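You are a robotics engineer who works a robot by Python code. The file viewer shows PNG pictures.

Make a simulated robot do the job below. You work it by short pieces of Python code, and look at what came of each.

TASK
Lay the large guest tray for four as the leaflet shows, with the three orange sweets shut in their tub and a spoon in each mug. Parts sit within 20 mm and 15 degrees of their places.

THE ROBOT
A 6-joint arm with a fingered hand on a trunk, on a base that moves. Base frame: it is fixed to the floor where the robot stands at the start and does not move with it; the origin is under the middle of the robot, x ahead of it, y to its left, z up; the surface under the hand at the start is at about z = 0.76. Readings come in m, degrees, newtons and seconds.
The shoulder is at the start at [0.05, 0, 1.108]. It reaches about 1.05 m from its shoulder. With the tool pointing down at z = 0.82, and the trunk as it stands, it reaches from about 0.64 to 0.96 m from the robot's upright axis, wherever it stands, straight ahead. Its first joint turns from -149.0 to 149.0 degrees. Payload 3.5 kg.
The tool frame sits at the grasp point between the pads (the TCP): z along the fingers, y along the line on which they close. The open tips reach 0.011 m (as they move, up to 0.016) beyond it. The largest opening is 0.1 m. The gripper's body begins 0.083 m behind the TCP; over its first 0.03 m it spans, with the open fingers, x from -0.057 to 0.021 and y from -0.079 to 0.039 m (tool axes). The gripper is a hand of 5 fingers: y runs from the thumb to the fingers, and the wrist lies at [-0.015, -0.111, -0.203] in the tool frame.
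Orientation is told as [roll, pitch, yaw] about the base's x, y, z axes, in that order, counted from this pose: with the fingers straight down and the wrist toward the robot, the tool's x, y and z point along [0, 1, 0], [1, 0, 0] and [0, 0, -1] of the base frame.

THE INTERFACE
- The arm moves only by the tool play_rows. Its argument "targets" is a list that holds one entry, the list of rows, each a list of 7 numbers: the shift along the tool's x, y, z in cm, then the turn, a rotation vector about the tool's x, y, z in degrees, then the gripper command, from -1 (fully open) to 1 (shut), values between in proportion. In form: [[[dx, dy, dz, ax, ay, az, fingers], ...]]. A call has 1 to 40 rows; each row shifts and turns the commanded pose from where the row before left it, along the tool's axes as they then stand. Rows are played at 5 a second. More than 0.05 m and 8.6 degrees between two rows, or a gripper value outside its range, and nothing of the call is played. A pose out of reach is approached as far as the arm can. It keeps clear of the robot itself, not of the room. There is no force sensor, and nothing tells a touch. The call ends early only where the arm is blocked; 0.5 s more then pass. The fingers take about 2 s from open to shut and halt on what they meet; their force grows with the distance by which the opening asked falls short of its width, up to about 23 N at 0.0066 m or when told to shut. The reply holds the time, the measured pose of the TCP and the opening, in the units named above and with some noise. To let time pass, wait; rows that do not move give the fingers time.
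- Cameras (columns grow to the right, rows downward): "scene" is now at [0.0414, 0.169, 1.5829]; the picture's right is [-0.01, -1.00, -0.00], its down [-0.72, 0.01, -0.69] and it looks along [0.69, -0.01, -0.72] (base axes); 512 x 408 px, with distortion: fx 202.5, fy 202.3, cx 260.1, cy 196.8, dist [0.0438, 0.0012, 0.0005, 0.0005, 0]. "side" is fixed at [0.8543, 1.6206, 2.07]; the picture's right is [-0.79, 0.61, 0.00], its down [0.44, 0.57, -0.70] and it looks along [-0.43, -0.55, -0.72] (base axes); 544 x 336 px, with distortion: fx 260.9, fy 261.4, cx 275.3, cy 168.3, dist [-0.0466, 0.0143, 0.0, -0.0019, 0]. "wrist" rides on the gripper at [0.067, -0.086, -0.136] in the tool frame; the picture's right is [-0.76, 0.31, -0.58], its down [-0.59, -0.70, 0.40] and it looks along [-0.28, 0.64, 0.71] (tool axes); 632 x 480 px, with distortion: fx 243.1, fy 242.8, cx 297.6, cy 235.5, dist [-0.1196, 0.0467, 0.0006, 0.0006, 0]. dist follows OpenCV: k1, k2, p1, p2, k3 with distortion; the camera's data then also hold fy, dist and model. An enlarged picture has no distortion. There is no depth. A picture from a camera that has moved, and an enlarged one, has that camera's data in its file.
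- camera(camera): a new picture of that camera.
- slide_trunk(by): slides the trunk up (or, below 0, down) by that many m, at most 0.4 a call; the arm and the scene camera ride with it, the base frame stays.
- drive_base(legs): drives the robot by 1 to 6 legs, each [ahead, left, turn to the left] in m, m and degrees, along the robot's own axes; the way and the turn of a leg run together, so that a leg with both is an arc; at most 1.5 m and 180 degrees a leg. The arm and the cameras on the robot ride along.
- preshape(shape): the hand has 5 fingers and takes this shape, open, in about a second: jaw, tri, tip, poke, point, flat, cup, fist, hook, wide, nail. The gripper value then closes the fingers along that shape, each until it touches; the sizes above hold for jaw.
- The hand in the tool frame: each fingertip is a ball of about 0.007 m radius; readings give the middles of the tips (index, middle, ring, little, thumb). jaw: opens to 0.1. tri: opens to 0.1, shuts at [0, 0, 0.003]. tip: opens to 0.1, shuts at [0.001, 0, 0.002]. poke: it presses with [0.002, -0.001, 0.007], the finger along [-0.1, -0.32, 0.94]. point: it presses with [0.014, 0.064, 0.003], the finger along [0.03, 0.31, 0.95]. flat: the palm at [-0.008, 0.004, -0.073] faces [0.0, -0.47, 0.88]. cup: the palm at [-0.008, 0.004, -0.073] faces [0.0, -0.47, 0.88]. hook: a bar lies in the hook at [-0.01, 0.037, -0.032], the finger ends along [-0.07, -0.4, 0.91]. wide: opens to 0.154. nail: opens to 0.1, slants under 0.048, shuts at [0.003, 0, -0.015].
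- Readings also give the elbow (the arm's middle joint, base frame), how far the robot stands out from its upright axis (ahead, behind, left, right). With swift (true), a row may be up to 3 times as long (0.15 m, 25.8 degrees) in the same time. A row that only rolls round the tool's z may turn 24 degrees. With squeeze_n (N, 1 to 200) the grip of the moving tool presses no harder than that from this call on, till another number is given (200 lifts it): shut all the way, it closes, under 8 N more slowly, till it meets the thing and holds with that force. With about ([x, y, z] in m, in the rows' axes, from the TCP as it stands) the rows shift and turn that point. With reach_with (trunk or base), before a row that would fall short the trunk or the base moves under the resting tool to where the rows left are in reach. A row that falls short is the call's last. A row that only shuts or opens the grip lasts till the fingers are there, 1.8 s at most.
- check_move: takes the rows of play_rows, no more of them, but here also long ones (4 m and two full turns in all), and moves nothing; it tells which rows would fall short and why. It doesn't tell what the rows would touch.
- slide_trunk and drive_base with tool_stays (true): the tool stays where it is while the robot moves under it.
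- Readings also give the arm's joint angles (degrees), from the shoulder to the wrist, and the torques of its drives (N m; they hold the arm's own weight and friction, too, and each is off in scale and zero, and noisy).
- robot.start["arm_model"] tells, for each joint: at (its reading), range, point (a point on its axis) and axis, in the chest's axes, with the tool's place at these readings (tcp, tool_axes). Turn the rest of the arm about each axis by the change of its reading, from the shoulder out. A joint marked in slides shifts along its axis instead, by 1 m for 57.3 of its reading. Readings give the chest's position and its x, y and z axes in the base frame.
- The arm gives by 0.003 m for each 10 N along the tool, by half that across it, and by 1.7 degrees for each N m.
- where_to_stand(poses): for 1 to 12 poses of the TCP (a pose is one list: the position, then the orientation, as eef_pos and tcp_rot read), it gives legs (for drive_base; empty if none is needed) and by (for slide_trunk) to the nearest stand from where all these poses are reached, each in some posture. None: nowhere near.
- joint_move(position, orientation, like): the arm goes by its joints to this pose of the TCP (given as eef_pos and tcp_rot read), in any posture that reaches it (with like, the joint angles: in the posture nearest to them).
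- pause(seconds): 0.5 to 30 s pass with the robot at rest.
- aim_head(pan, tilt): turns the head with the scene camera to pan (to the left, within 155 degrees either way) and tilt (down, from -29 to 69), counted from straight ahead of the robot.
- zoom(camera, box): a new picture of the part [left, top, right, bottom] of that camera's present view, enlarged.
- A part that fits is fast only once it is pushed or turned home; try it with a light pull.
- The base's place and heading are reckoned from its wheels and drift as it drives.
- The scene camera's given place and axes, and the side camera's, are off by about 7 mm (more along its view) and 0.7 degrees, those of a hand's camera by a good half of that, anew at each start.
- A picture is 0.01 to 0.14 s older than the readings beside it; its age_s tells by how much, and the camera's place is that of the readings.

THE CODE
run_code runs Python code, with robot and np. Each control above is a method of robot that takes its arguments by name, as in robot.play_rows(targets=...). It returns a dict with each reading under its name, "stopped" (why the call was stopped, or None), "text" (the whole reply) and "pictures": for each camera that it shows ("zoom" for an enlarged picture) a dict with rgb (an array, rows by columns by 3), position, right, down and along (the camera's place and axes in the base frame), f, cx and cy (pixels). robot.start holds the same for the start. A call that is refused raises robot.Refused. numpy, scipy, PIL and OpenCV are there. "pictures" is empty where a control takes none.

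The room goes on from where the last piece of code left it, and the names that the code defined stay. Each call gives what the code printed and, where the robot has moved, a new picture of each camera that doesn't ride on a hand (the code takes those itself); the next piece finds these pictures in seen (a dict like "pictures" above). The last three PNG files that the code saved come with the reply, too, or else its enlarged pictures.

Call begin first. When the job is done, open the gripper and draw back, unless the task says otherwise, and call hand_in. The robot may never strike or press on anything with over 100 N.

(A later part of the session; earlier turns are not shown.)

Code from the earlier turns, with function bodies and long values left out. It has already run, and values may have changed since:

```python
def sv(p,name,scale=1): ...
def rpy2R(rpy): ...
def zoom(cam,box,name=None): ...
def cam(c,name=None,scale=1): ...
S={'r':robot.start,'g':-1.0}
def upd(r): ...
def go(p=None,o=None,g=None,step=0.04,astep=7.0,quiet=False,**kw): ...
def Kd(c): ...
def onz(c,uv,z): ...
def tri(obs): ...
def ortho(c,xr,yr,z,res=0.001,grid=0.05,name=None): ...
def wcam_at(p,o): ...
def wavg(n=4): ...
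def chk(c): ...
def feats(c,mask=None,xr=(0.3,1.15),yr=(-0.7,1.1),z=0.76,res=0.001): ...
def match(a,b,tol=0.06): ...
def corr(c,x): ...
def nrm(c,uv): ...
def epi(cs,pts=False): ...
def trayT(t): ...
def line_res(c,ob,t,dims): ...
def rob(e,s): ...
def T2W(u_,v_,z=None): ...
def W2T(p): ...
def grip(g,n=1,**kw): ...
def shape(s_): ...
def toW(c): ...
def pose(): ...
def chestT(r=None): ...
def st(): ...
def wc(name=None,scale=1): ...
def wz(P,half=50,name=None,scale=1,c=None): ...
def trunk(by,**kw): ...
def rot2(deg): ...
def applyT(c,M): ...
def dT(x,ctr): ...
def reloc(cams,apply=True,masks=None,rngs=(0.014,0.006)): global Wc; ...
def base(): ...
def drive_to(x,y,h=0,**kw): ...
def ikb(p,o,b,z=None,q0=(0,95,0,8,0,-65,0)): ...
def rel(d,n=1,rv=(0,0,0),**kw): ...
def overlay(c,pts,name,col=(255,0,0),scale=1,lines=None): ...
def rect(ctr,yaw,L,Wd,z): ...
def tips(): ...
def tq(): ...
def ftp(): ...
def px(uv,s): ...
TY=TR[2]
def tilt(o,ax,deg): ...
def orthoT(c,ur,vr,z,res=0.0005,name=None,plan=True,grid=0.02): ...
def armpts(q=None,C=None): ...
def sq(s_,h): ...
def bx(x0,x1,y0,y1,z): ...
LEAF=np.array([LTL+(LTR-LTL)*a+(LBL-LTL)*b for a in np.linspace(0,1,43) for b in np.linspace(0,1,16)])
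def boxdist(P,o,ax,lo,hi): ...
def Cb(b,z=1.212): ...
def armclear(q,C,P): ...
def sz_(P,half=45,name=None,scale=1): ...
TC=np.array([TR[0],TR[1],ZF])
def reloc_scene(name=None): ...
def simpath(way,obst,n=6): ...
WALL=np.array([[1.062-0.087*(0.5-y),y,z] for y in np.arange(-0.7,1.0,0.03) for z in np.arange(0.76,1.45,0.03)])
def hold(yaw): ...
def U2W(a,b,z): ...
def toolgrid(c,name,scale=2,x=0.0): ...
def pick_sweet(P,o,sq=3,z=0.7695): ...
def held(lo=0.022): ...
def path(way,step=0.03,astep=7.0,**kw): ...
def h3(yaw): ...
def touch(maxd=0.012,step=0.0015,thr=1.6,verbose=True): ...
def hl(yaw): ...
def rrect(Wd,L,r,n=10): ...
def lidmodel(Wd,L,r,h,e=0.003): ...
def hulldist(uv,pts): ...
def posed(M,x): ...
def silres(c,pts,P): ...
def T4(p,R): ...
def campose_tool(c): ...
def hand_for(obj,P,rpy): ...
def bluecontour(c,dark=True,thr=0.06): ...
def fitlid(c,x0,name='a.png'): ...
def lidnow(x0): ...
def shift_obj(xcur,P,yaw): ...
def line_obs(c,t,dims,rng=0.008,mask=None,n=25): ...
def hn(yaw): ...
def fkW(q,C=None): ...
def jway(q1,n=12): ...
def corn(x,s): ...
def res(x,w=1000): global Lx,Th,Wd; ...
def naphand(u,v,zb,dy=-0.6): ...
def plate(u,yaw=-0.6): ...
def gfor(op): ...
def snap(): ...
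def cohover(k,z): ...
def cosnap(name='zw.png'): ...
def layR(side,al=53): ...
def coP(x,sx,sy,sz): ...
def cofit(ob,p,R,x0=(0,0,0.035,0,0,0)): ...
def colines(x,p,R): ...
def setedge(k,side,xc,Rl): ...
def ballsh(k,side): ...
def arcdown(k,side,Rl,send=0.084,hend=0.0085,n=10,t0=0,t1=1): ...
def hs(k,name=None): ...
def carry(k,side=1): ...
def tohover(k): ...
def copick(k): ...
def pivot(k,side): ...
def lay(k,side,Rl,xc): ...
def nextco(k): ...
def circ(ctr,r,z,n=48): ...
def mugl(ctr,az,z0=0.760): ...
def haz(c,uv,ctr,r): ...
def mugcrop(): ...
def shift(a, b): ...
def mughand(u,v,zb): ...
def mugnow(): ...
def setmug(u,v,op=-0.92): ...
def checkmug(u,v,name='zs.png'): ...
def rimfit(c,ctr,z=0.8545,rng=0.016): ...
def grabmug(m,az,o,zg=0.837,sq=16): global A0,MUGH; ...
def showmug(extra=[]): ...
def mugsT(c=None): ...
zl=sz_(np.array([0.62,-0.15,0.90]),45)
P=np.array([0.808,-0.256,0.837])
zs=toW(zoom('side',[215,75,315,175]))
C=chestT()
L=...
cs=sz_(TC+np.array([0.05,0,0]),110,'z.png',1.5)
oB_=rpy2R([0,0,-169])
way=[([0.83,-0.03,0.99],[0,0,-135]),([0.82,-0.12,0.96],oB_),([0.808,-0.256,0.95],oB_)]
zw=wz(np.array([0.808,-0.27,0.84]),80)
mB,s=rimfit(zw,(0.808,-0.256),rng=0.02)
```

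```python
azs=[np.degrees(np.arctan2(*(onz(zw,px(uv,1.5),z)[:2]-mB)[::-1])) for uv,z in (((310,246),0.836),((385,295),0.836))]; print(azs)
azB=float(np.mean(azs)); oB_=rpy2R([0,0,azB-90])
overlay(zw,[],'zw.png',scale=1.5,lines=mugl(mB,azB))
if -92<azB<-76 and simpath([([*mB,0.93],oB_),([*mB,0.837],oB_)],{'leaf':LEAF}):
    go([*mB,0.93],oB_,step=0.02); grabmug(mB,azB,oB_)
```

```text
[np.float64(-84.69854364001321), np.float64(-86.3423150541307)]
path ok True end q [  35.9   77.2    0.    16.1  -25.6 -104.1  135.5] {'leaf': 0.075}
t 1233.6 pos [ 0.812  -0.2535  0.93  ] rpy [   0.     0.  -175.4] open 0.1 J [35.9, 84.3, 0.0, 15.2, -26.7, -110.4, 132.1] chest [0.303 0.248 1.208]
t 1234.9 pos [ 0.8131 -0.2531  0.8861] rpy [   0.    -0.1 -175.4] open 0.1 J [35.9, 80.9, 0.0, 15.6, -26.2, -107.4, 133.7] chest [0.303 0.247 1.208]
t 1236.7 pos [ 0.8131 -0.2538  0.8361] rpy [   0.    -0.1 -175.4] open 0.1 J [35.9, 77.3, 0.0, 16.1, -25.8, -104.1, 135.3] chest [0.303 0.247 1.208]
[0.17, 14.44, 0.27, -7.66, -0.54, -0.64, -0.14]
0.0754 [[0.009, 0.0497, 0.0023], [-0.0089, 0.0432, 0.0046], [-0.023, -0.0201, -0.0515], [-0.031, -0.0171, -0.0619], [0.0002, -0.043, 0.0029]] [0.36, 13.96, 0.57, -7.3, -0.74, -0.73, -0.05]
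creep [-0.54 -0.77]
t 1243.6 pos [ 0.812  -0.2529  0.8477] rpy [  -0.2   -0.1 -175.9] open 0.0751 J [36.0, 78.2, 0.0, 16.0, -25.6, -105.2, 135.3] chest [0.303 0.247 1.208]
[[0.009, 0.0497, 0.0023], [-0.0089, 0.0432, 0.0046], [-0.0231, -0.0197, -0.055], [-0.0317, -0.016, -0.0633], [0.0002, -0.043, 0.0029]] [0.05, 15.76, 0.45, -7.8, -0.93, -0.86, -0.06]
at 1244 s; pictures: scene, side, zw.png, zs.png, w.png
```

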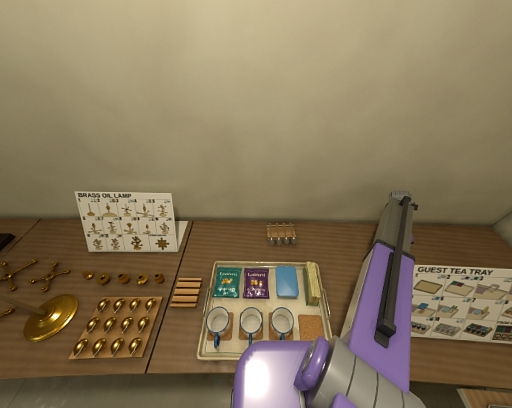

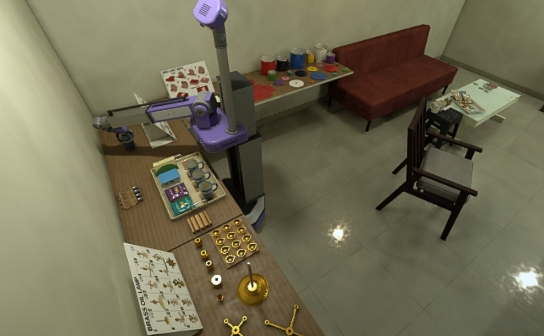

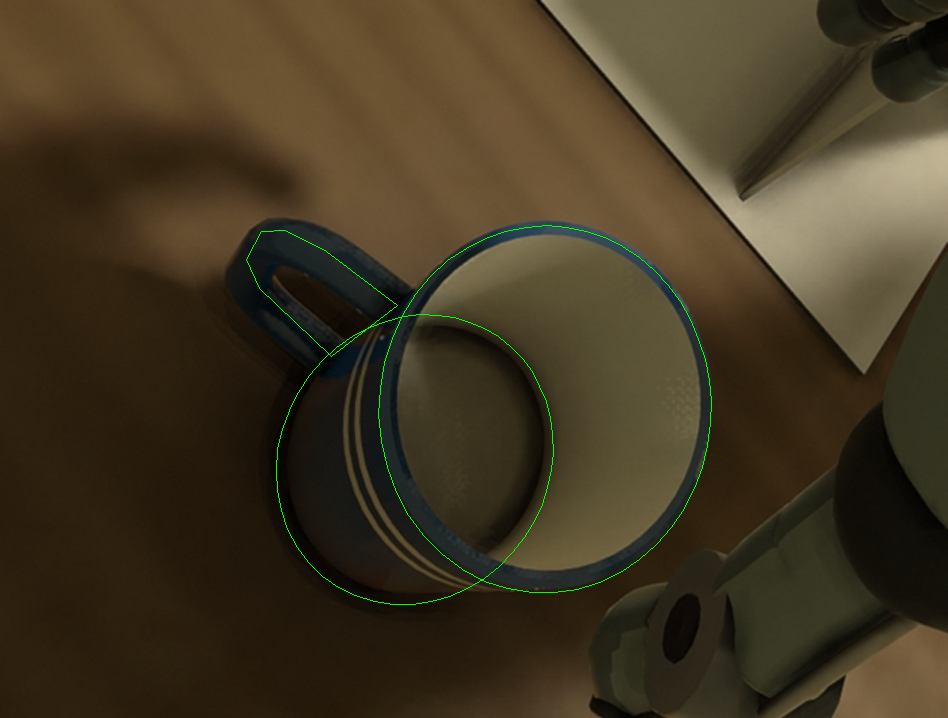

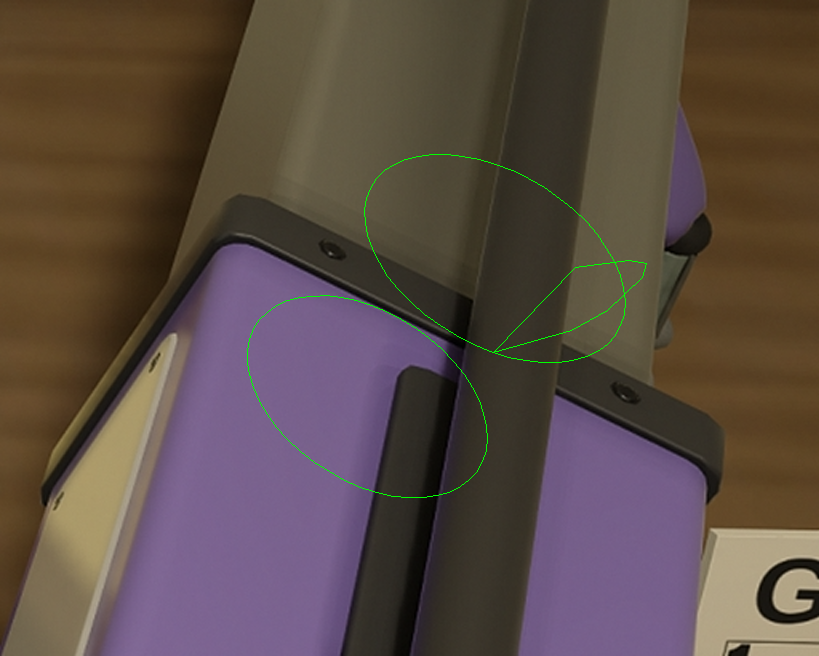

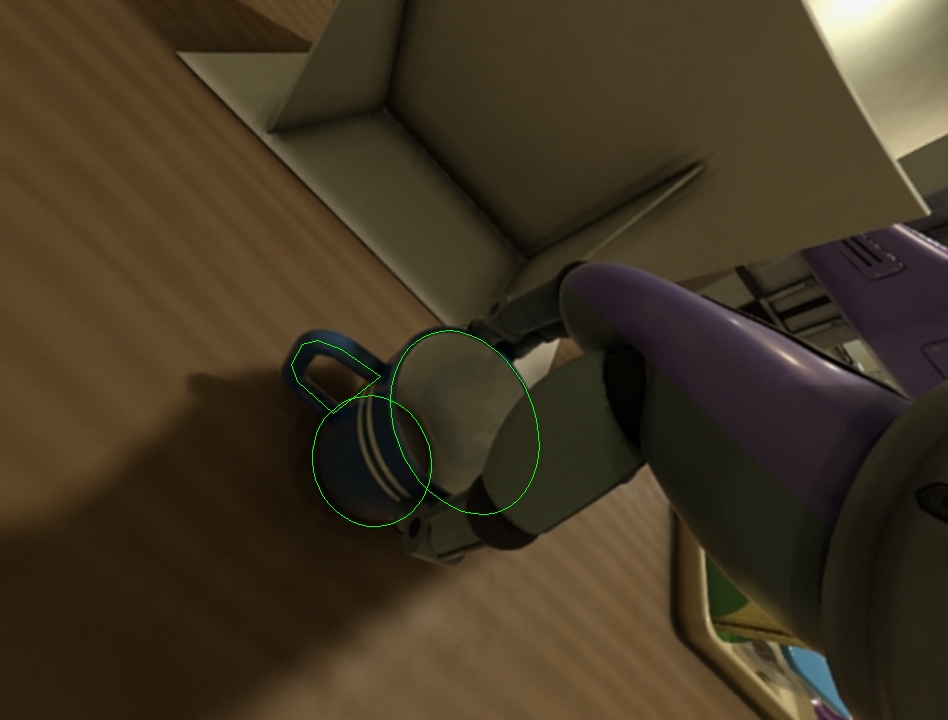

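```python
p,R=pose()
way=[([p[0],p[1],0.862],R,0.012),([0.82,-0.10,0.862],[0,0,-150],0.02),([0.83,0.0,0.862],[0,0,-100],0.02),([0.87,0.015,0.862],[0,0,-60],0.02)]
if simpath([w[:2] for w in way],{'leaf':LEAF,'wall':WALL}): path(way,astep=6)
print('creep',shift(A0,mugcrop()))
q=S['r']['joint angles']
for d in np.linspace(0,0.30,7):
    C=chestT().copy(); C[:3,3]-=C[:3,0]*d; m=mugnow()[0]-C[:3,0]*d; print(round(d,2),armclear(q,C,LEAF).min(),np.round(W2T(m),3))
cw=wc('w.png',1.3)
```

```text
path ok True end q [ 13.5  73.    0.    0.7 -32.8 -48.9  59.2] {'leaf': 0.078, 'wall': 0.015}
t 1250.1 pos [0.869  0.0152 0.861 ] rpy [  0.3  -0.4 -59.9] open 0.0752 J [13.7, 72.9, 0.0, 0.6, -33.1, -48.3, 59.4] chest [0.302 0.249 1.207]
creep [10.23 -0.97]
0.0 0.223 [0.323 0.278 0.018]
0.05 0.183 [0.324 0.228 0.018]
0.1 0.148 [0.325 0.178 0.018]
0.15 0.114 [0.326 0.128 0.018]
0.2 0.088 [0.327 0.078 0.018]
0.25 0.079 [0.328 0.028 0.018]
0.3 0.078 [ 0.329 -0.022  0.018]
at 1250 s; pictures: scene, side, w.png
```

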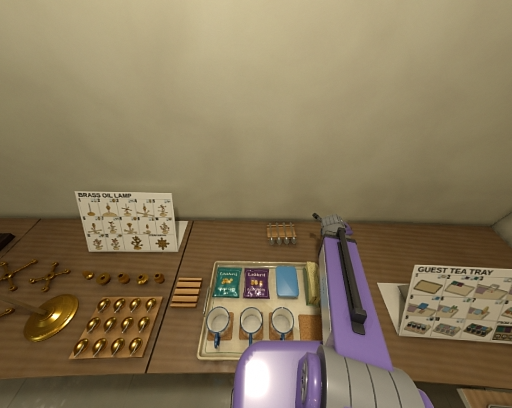

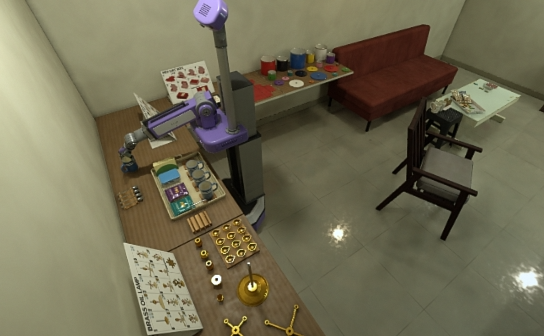

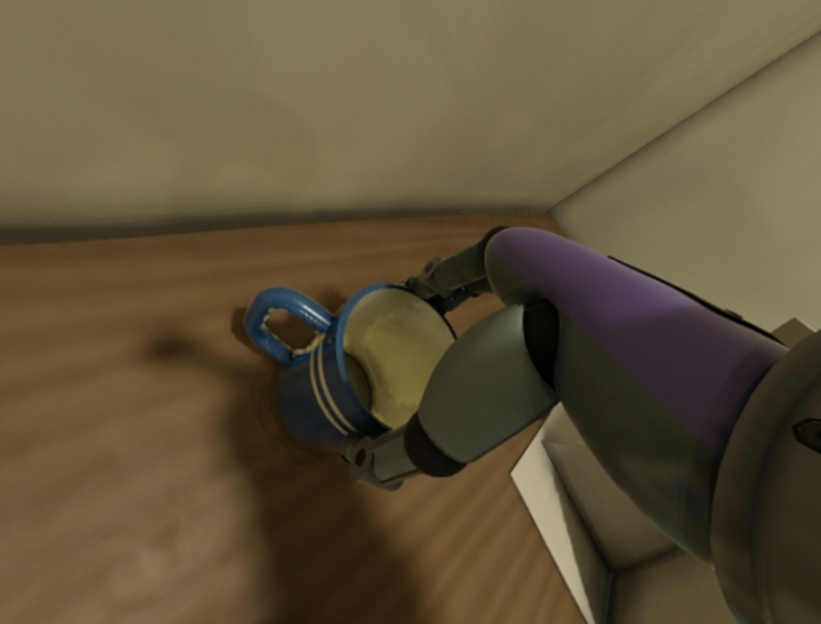

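```python
upd(robot.drive_base(legs=[[-0.29,0,0]])); st(); print(np.round(W2T(mugnow()[0]),3))
p,R=pose(); go([p[0],p[1],0.90],R,step=0.015)
upd(robot.drive_base(legs=[[-0.12,0,0]],tool_stays=True)); st()
cs=sz_(TC+np.array([0.05,0,0]),80,'z.png',1.5); reloc([cs,wc()])
p1,R1=mughand(0.170,-0.085,0.84); p2,_=mughand(0.1695,-0.0765,0.785)
way=[(T2W(0.30,-0.085,0.918),[0,0,-30],0.02),(T2W(0.19,-0.09,0.918),[0,0,0],0.02),(p1,R1,0.02),(p2,R1,0.01)]
ok=simpath([w[:2] for w in way],{'leaf':LEAF})
```

```text
t 1252.2 pos [0.5771 0.0331 0.8622] rpy [  0.2  -0.4 -59.9] open 0.0753 J [13.7, 72.9, 0.0, 0.6, -33.1, -48.3, 59.4] chest [0.011 0.268 1.208]
[ 0.33  -0.014  0.019]
t 1253.3 pos [0.5781 0.0333 0.892 ] rpy [  0.2  -0.4 -59.9] open 0.0755 J [13.7, 76.5, 0.0, 0.2, -31.5, -51.3, 56.9] chest [0.011 0.268 1.208]
t 1256.3 pos [0.5788 0.0303 0.892 ] rpy [  0.1  -0.5 -60.1] open 0.0755 J [10.9, 79.1, 0.0, 6.8, -31.7, -55.0, 58.1] chest [-0.109  0.276  1.208]
reloc [1.77 1.9  0.13] inliers R,L,back,front [23, 3, 2, 14] of 43 med 0.38
path ok True end q [  13.7   76.9    0.     8.9   36.3  -86.6 -107.7] {'leaf': 0.081}
at 1256 s; pictures: scene, side, z.png
```

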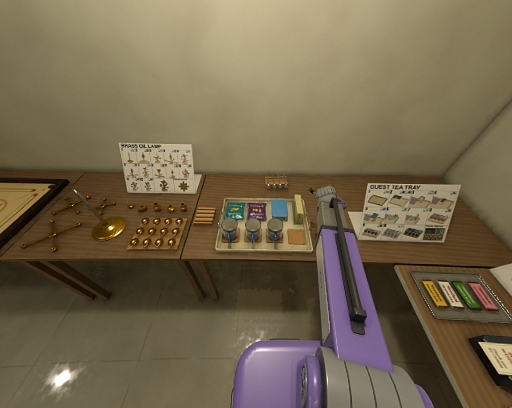

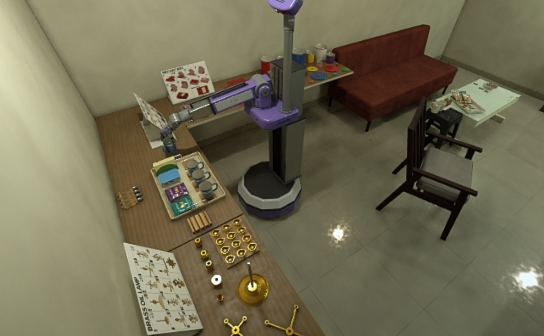

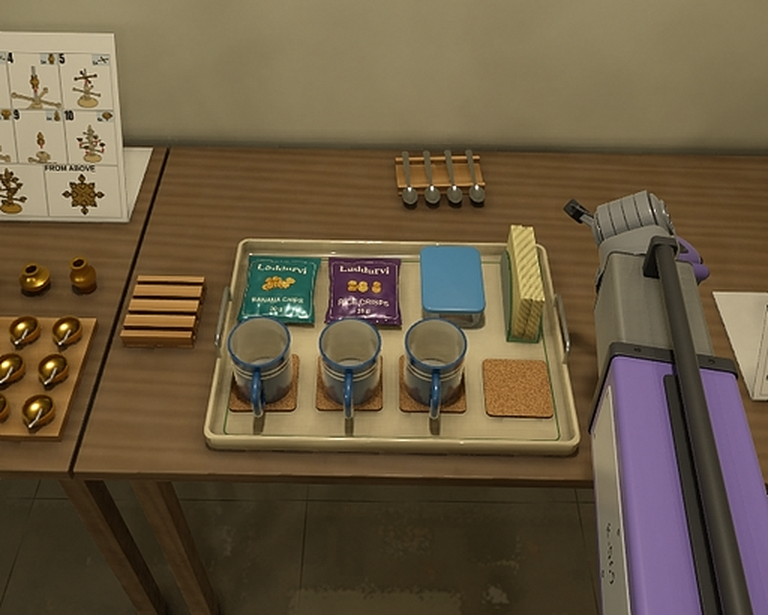

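```python
way=[(T2W(0.30,-0.09,0.92),[0,0,-30],0.02),(T2W(0.22,-0.095,0.92),[0,0,0],0.02),(T2W(0.20,-0.09,0.92),[0,0,45],0.02),(p1,R1,0.02),(p2,R1,0.01)]
if simpath([w[:2] for w in way],{'leaf':LEAF}): path(way,astep=6)
zs,cw=showmug([rect(T2W(0.170,-0.078,0),TY,0.09,0.09,0.773)])
```

```text
path ok True end q [  13.7   76.9    0.     8.9   36.3  -86.6 -107.7] {'leaf': 0.082}
SHORT ['out of reach, approached as far as the arm can: row 8 (row 8: joint 3 at its end (1 is at the shoulder); short by 0.009 m and 3.0 degrees)']
t 1258.4 pos [0.5057 0.1097 0.92  ] rpy [  0.2   0.  -15. ] open 0.0755 J [14.4, 79.9, 0.0, 0.2, 3.0, -43.0, -4.7] chest [-0.107  0.276  1.208]
at 1258 s; pictures: scene, side, zs.png, w.png
```

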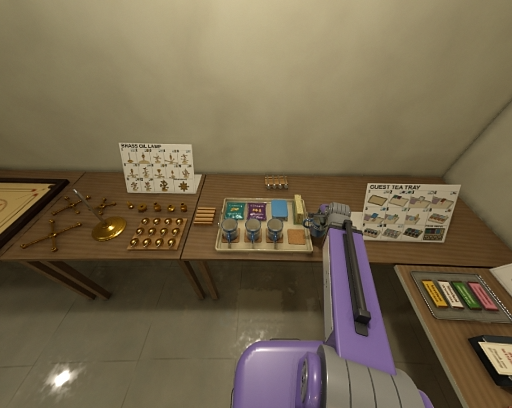

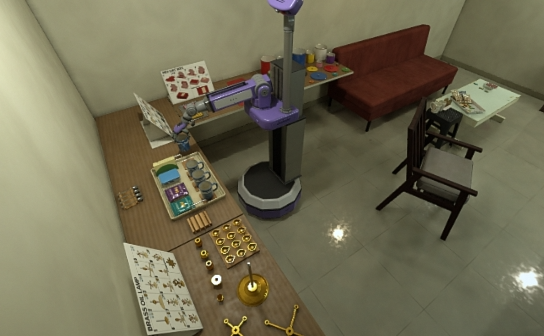

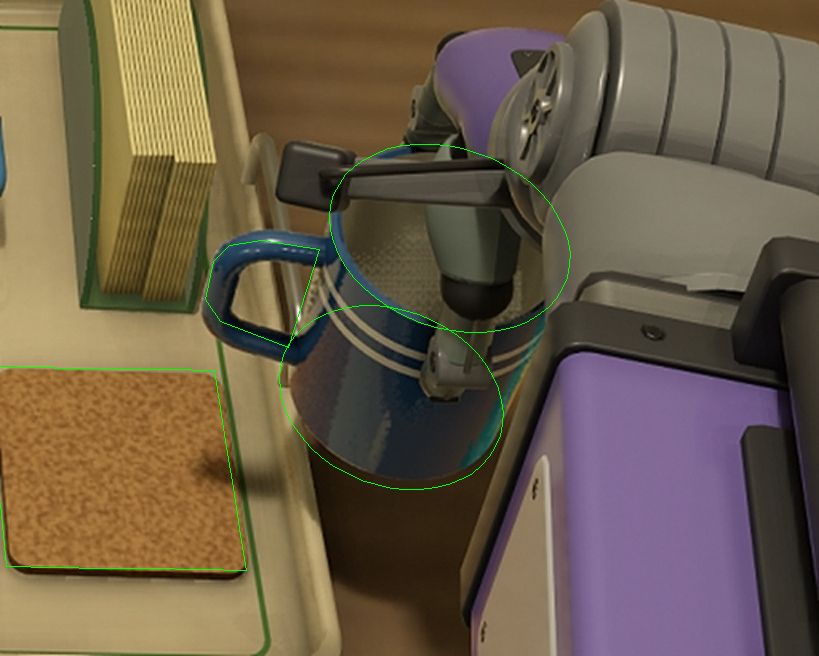

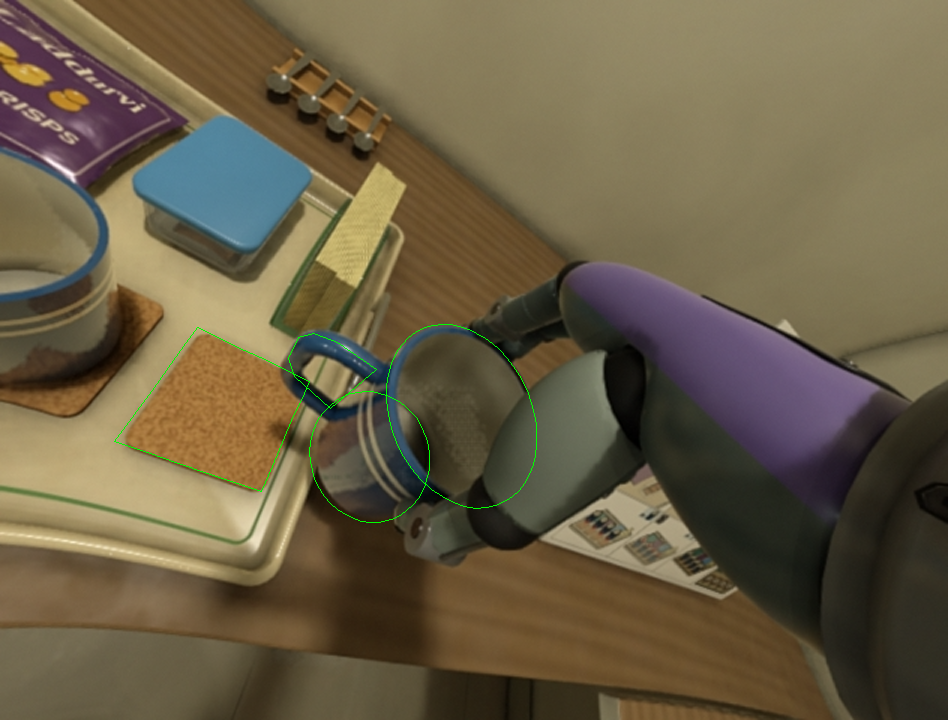

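```python
upd(robot.drive_base(legs=[[-0.055,0,0]],tool_stays=True)); st()
cs=sz_(TC+np.array([0.05,0,0]),80); reloc([cs,wc()])
p1,R1=mughand(0.170,-0.085,0.84); p2,_=mughand(0.1695,-0.0765,0.785)
way=[(T2W(0.22,-0.09,0.92),[0,0,0],0.02),(T2W(0.20,-0.09,0.92),[0,0,45],0.02),(p1,R1,0.02),(p2,R1,0.01)]
if simpath([w[:2] for w in way],{'leaf':LEAF}): path(way,astep=6)
zs,cw=showmug([rect(T2W(0.170,-0.078,0),TY,0.09,0.09,0.773)])
```

```text
t 1260.2 pos [0.5062 0.1087 0.9205] rpy [  0.1   0.  -15. ] open 0.0755 J [12.8, 80.9, 0.0, 3.2, 1.5, -43.9, -2.5] chest [-0.163  0.28   1.208]
reloc [1.51 0.97 0.12] inliers R,L,back,front [23, 4, 1, 10] of 38 med 0.1
path ok True end q [  12.7   77.9    0.    11.9   36.4  -86.8 -106.3] {'leaf': 0.177}
t 1265.8 pos [0.5279 0.1999 0.8622] rpy [ 0.  -0.1 84.6] open 0.0684 J [12.6, 77.9, 0.0, 11.8, 36.4, -86.8, -106.0] chest [-0.161  0.28   1.208]
at 1266 s; pictures: scene, side, zs.png, w.png
```

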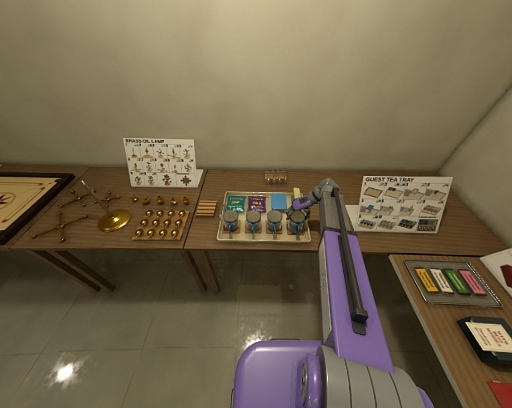

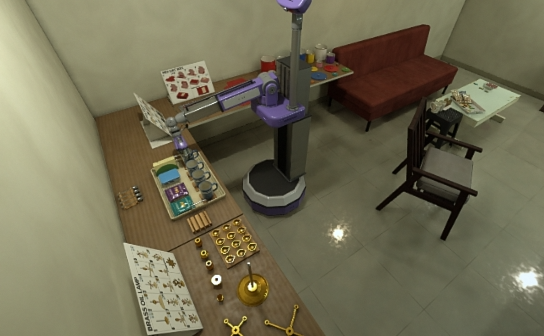

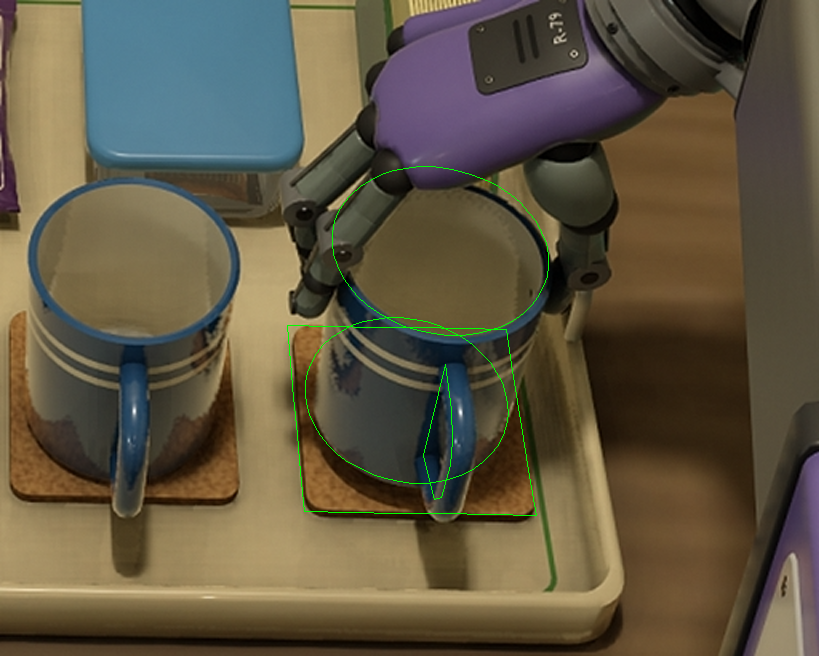

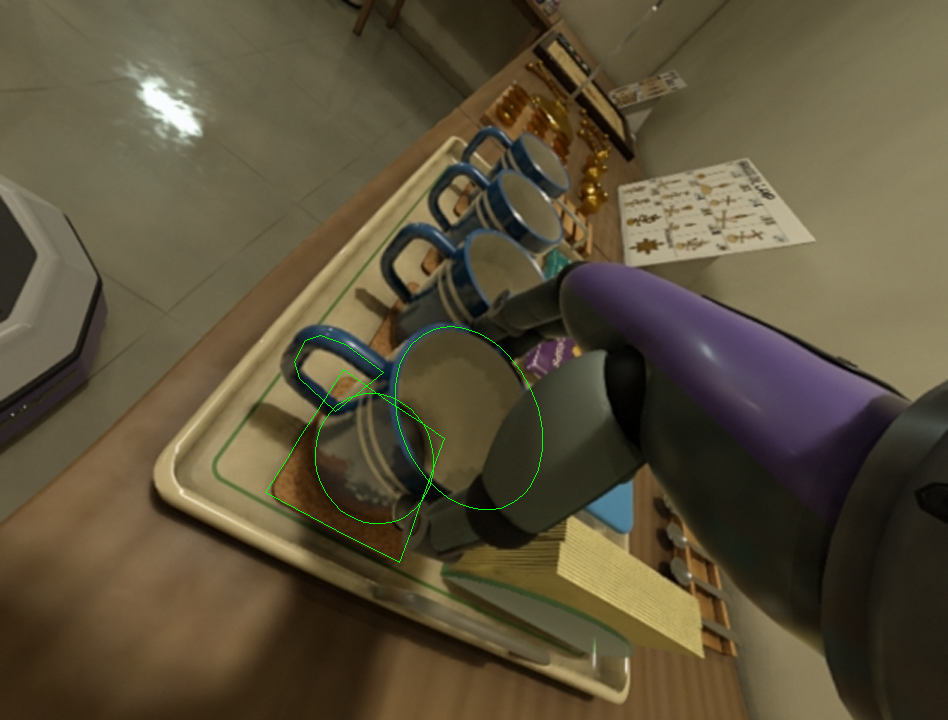

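```python
setmug(0.168,-0.0755,-0.88)
go([0.58,0.16,0.99],[0,0,70])
checkmug(0.168,-0.074); zz=mugsT()
zsp=sz_(np.array([0.97,0.25,0.78]),14,'zsp.png',2)
```

```text
t 1266.9 pos [0.5305 0.1985 0.8534] rpy [-0.5 -0.2 84.6] open 0.0683 J [12.7, 77.3, 0.0, 11.9, 36.5, -85.9, -106.7] chest [-0.161  0.28   1.208]
  cmd 0.8519 meas 0.8524 dtq -0.13 tq6 -0.26
  cmd 0.8504 meas 0.8504 dtq -0.13 tq6 -0.34
  cmd 0.8489 meas 0.8503 dtq -1.39 tq6 -0.03
touch True [ 0.1688 -0.0748  0.0071] 174.9298950442772
0.0858
t 1274.2 pos [0.5806 0.1592 0.9909] rpy [ 0.5 -0.1 70. ] open 0.0857 J [15.0, 88.9, 0.0, 13.0, 37.0, -88.8, -89.4] chest [-0.161  0.279  1.208]
c1 [-171.9  -75.6] 0.12
c2 [-55.8 -76. ] 0.12
c3 [ 54.  -73.8] 0.12
c4 [167.6 -79.2] 0.12
at 1278 s; pictures: scene, side, zs.png, zw.png, zsp.png
```

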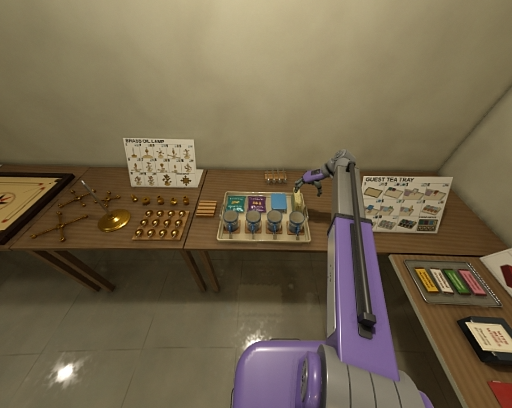

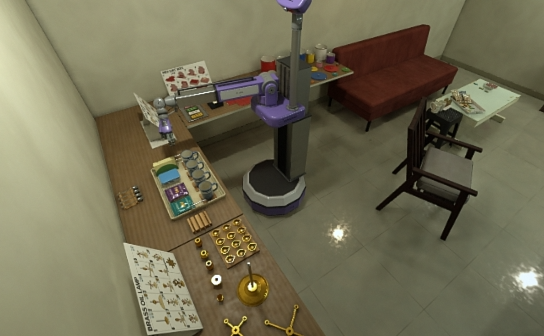

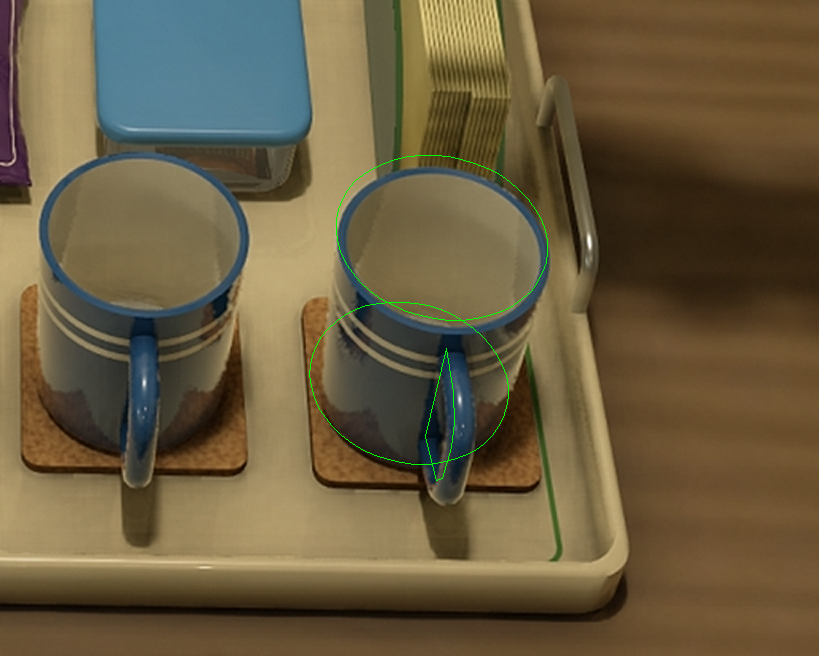

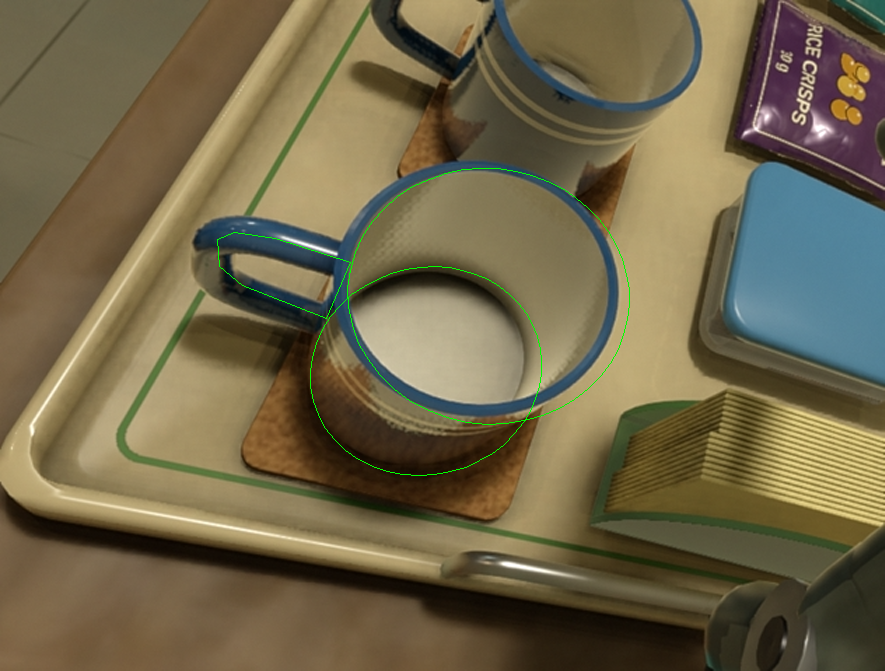

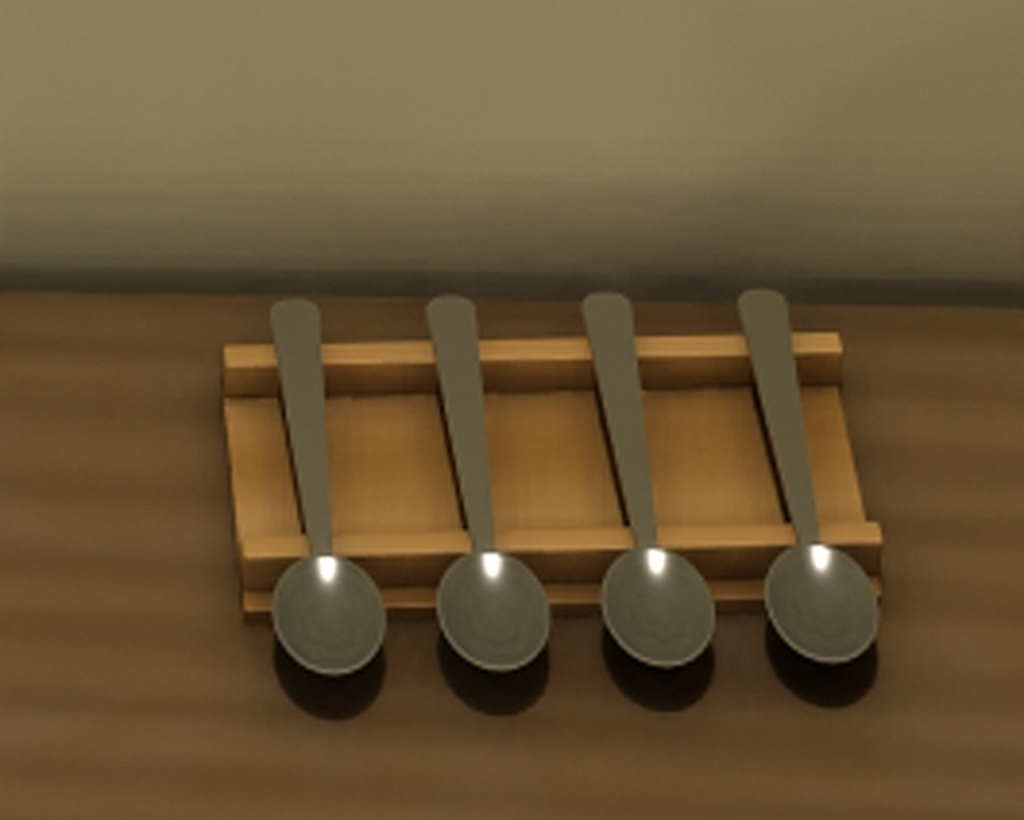

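```python
go([0.56,0.30,1.0],[0,0,40])
c=cam('scene')
a=zoom('scene',[381,219,403,235]); b=zoom('scene',[398,219,420,235]); d=zoom('scene',[416,219,438,235])
sv(a,'a.png',2); sv(b,'b.png',2); sv(d,'c.png',2)
```

```text
t 1281.7 pos [0.5604 0.3013 0.9999] rpy [-0.2 -0.1 40.2] open 0.0857 J [1.8, 89.5, 0.0, 6.7, 28.4, -64.5, -52.5] chest [-0.161  0.28   1.209]
at 1282 s; pictures: scene, side, a.png, b.png, c.png
```

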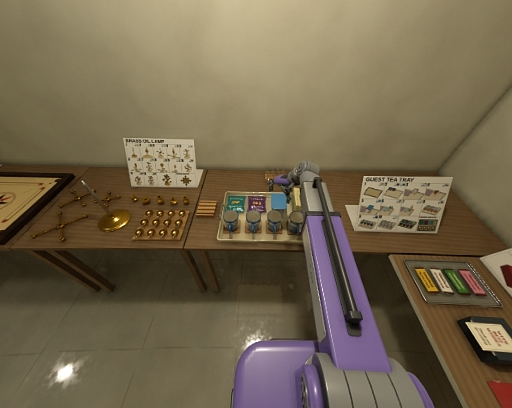

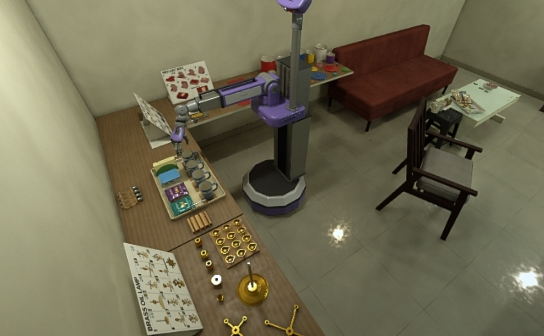

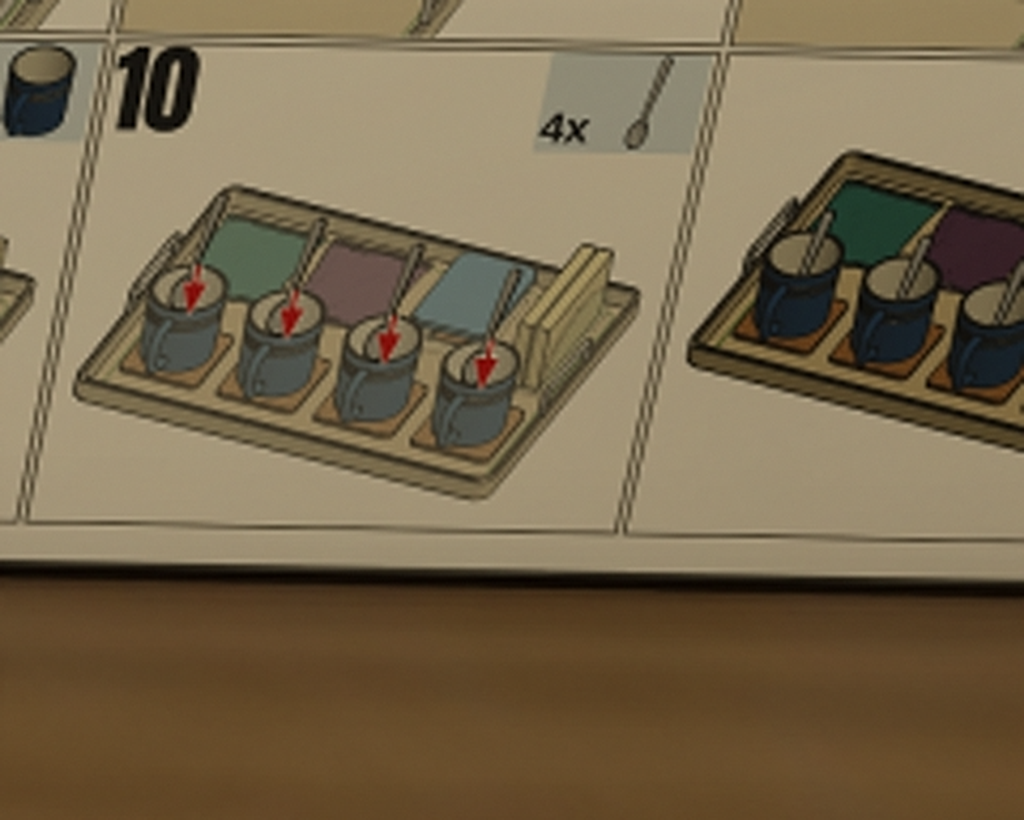

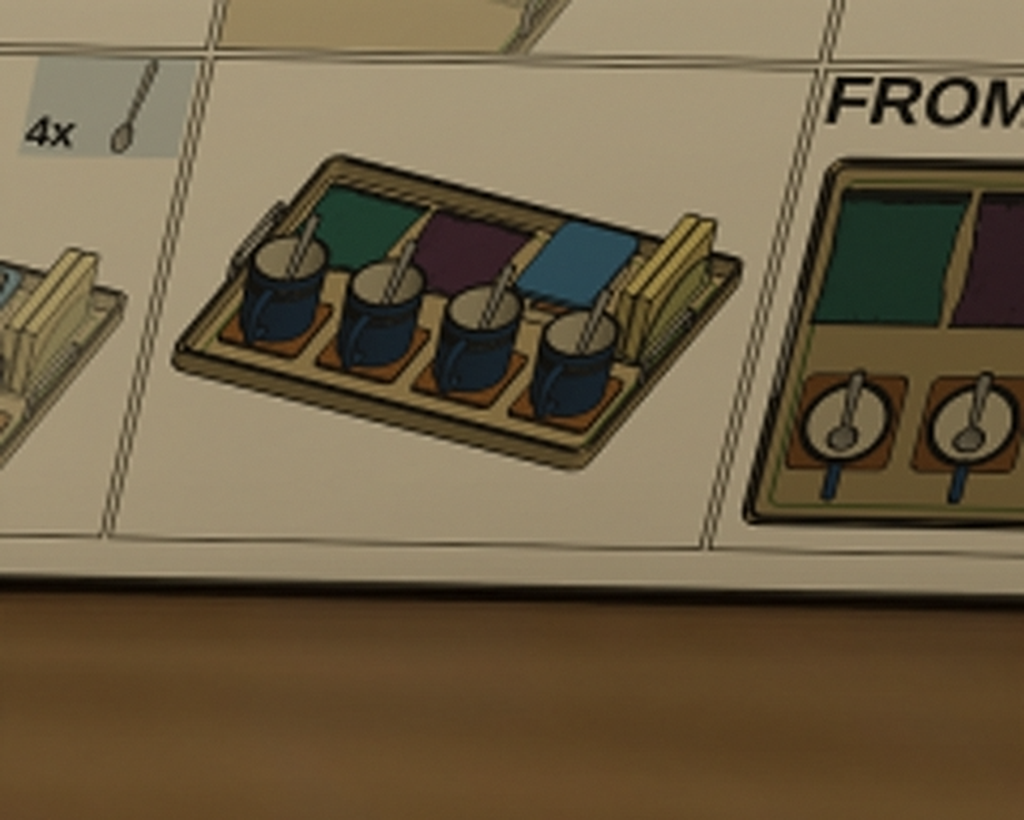

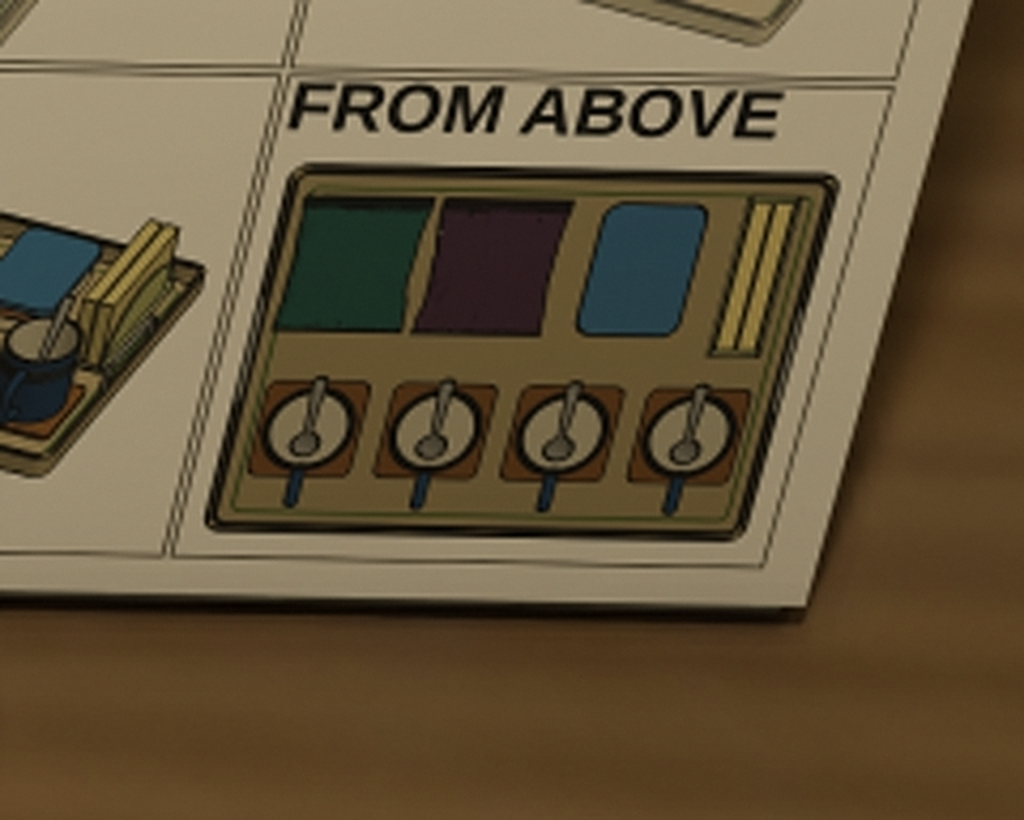

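```python
shape('tip')
go([0.50,0.30,1.0],tilt(rpy2R([0,0,85]),'y',-10))
trunk(-0.04)
drive_to(0.20,0.30,-5); st()
cs=sz_(TC+np.array([0.05,0,0]),110); reloc([cs,wc()])
oS=tilt(rpy2R([0,0,85]),'y',-25)
way=[([0.93,0.30,0.90],oS)]
if simpath(way,{'wall':WALL}): path(way)
z1=wz(np.array([0.97,0.25,0.78]),70,'zw.png',1.6)
zs=sz_(np.array([0.97,0.25,0.78]),18,'zs.png',2); cw=wc('w.png',1.3)
```

```text
t 1287.1 pos [0.4982 0.2978 0.9988] rpy [-10.3   0.4  85. ] open 0.0991 J [4.6, 89.4, 0.0, 6.0, 37.5, -83.5, -99.4] chest [-0.161  0.28   1.209]
t 1288.1 pos [0.499  0.2988 0.9594] rpy [-10.1   0.4  85. ] open 0.0991 J [4.6, 89.2, 0.0, 6.0, 37.5, -83.3, -99.3] chest [-0.161  0.279  1.172]
base [0.212 0.309] [0.2072, 0.3089, -5.2]
t 1290.9 pos [0.8724 0.326  0.9592] rpy [-10.    0.4  84.9] open 0.0991 J [4.6, 89.2, 0.0, 6.1, 37.5, -83.3, -99.3] chest [0.214 0.306 1.171]
reloc [-4.56 -2.01  0.21] inliers R,L,back,front [0, 8, 33, 29] of 72 med 0.68
path ok True end q [   6.4   82.3    0.     7.1   42.8  -67.8 -115.1] {'wall': 0.057}
t 1292.1 pos [0.9296 0.2986 0.9006] rpy [-25.1   0.1  85.2] open 0.0991 J [6.6, 82.5, 0.0, 7.1, 42.8, -68.1, -115.3] chest [0.209 0.302 1.171]
at 1292 s; pictures: scene, side, zw.png, zs.png, w.png
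```

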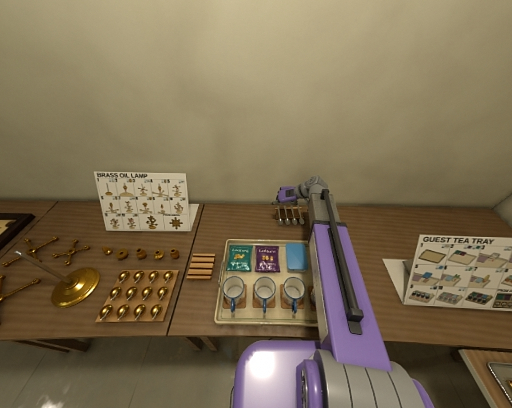

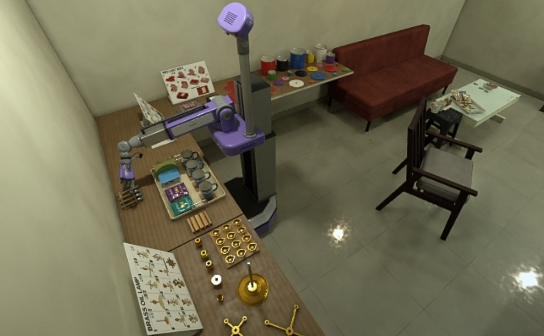

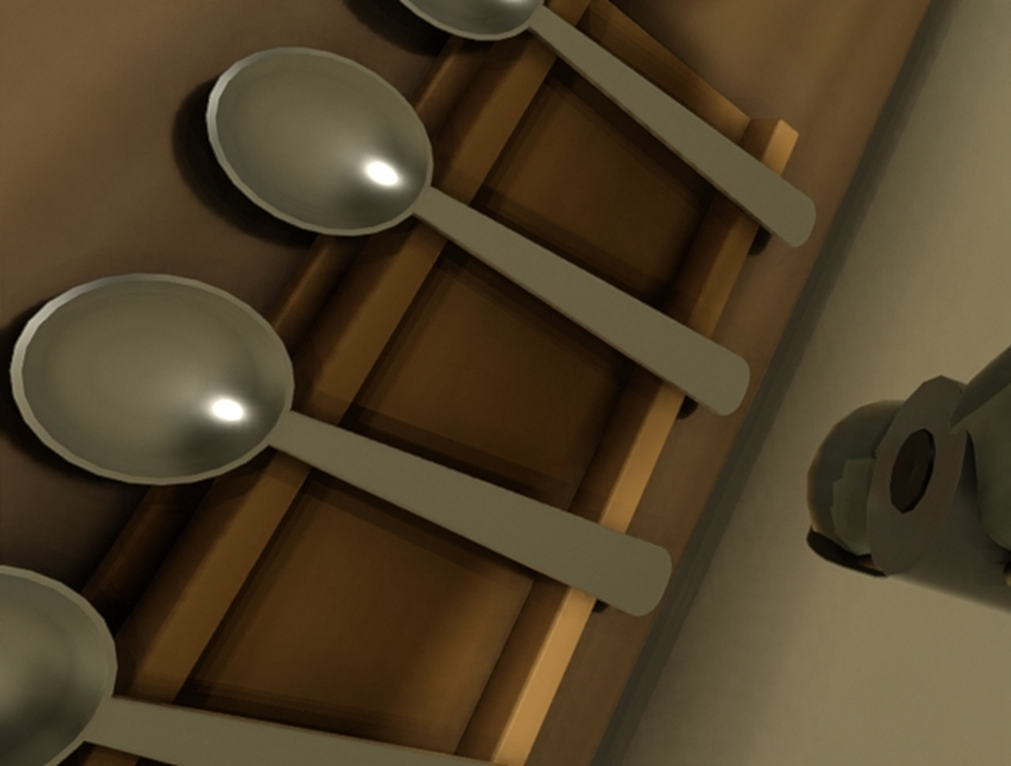

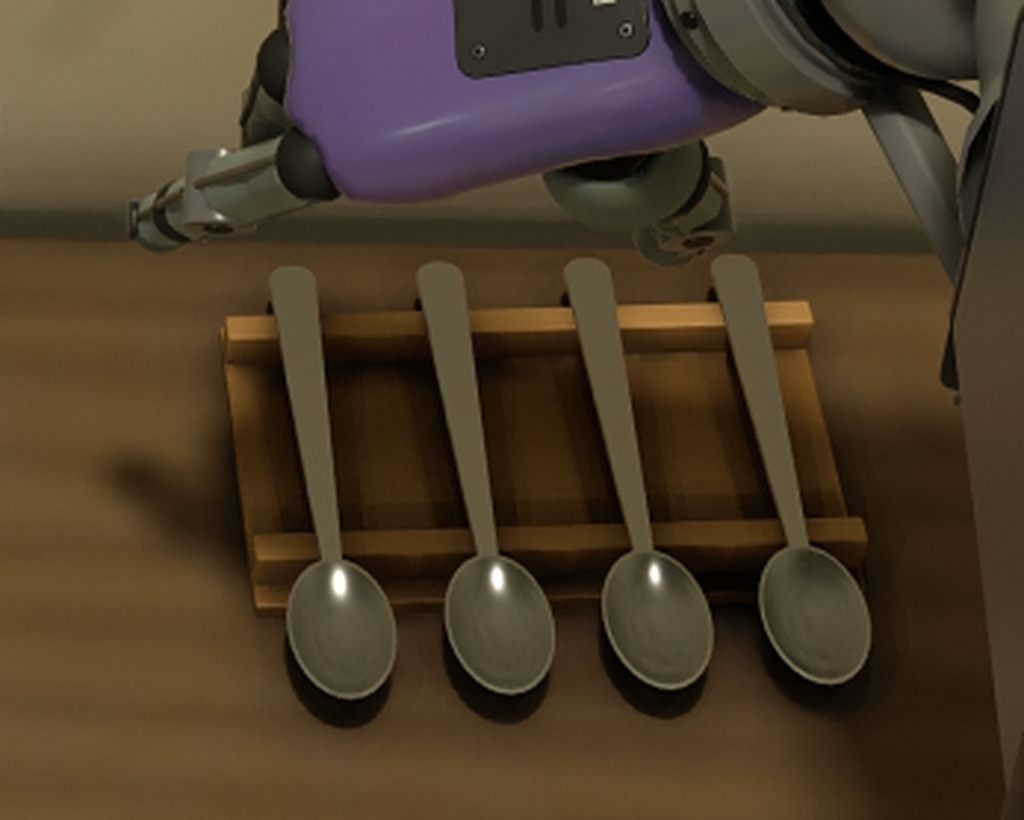

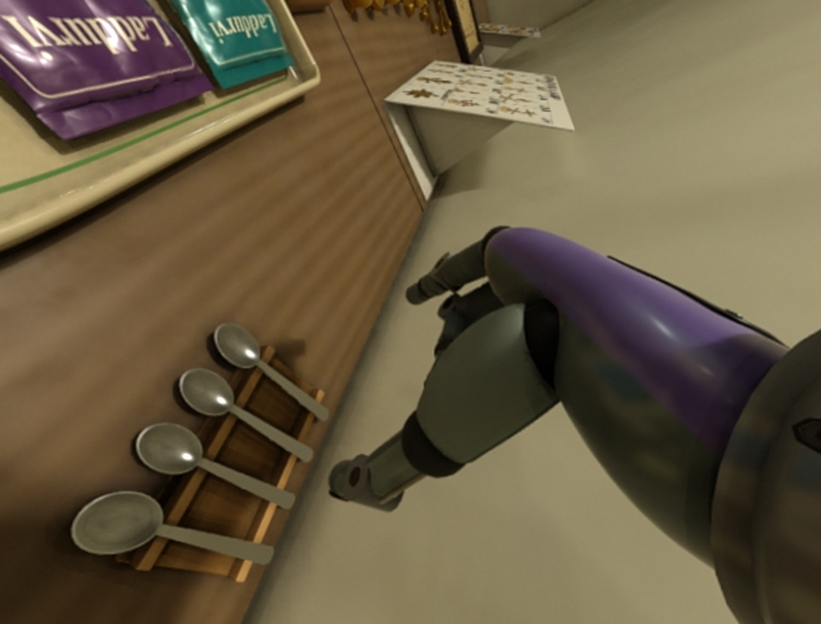

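```python
c1_=wc(); zA=wz(np.array([0.96,0.24,0.78]),115)
way=[([0.97,0.17,0.86],oS)]
if simpath(way,{'wall':WALL}): path(way)
zB=wz(np.array([0.97,0.235,0.78]),95,'zw.png',1.6)
rows=[]
for z in (0.778,0.784):
    rows.append(np.hstack([ortho(c,(0.875,1.065),(0.15,0.345),z,0.0004,0.01) for c in (zA,zB,zs)]))
sv(np.clip(np.vstack(rows)*1.4,0,255).astype(np.uint8),'o.png')
```

```text
path ok True end q [  16.7   79.8    0.    11.6   44.5  -73.1 -124.8] {'wall': 0.008}
t 1293.6 pos [0.9704 0.1701 0.857 ] rpy [-25.   -0.2  84.9] open 0.0991 J [16.8, 79.6, 0.0, 11.6, 44.8, -72.8, -124.9] chest [0.209 0.302 1.171]
at 1294 s; pictures: scene, side, zw.png, o.png
```

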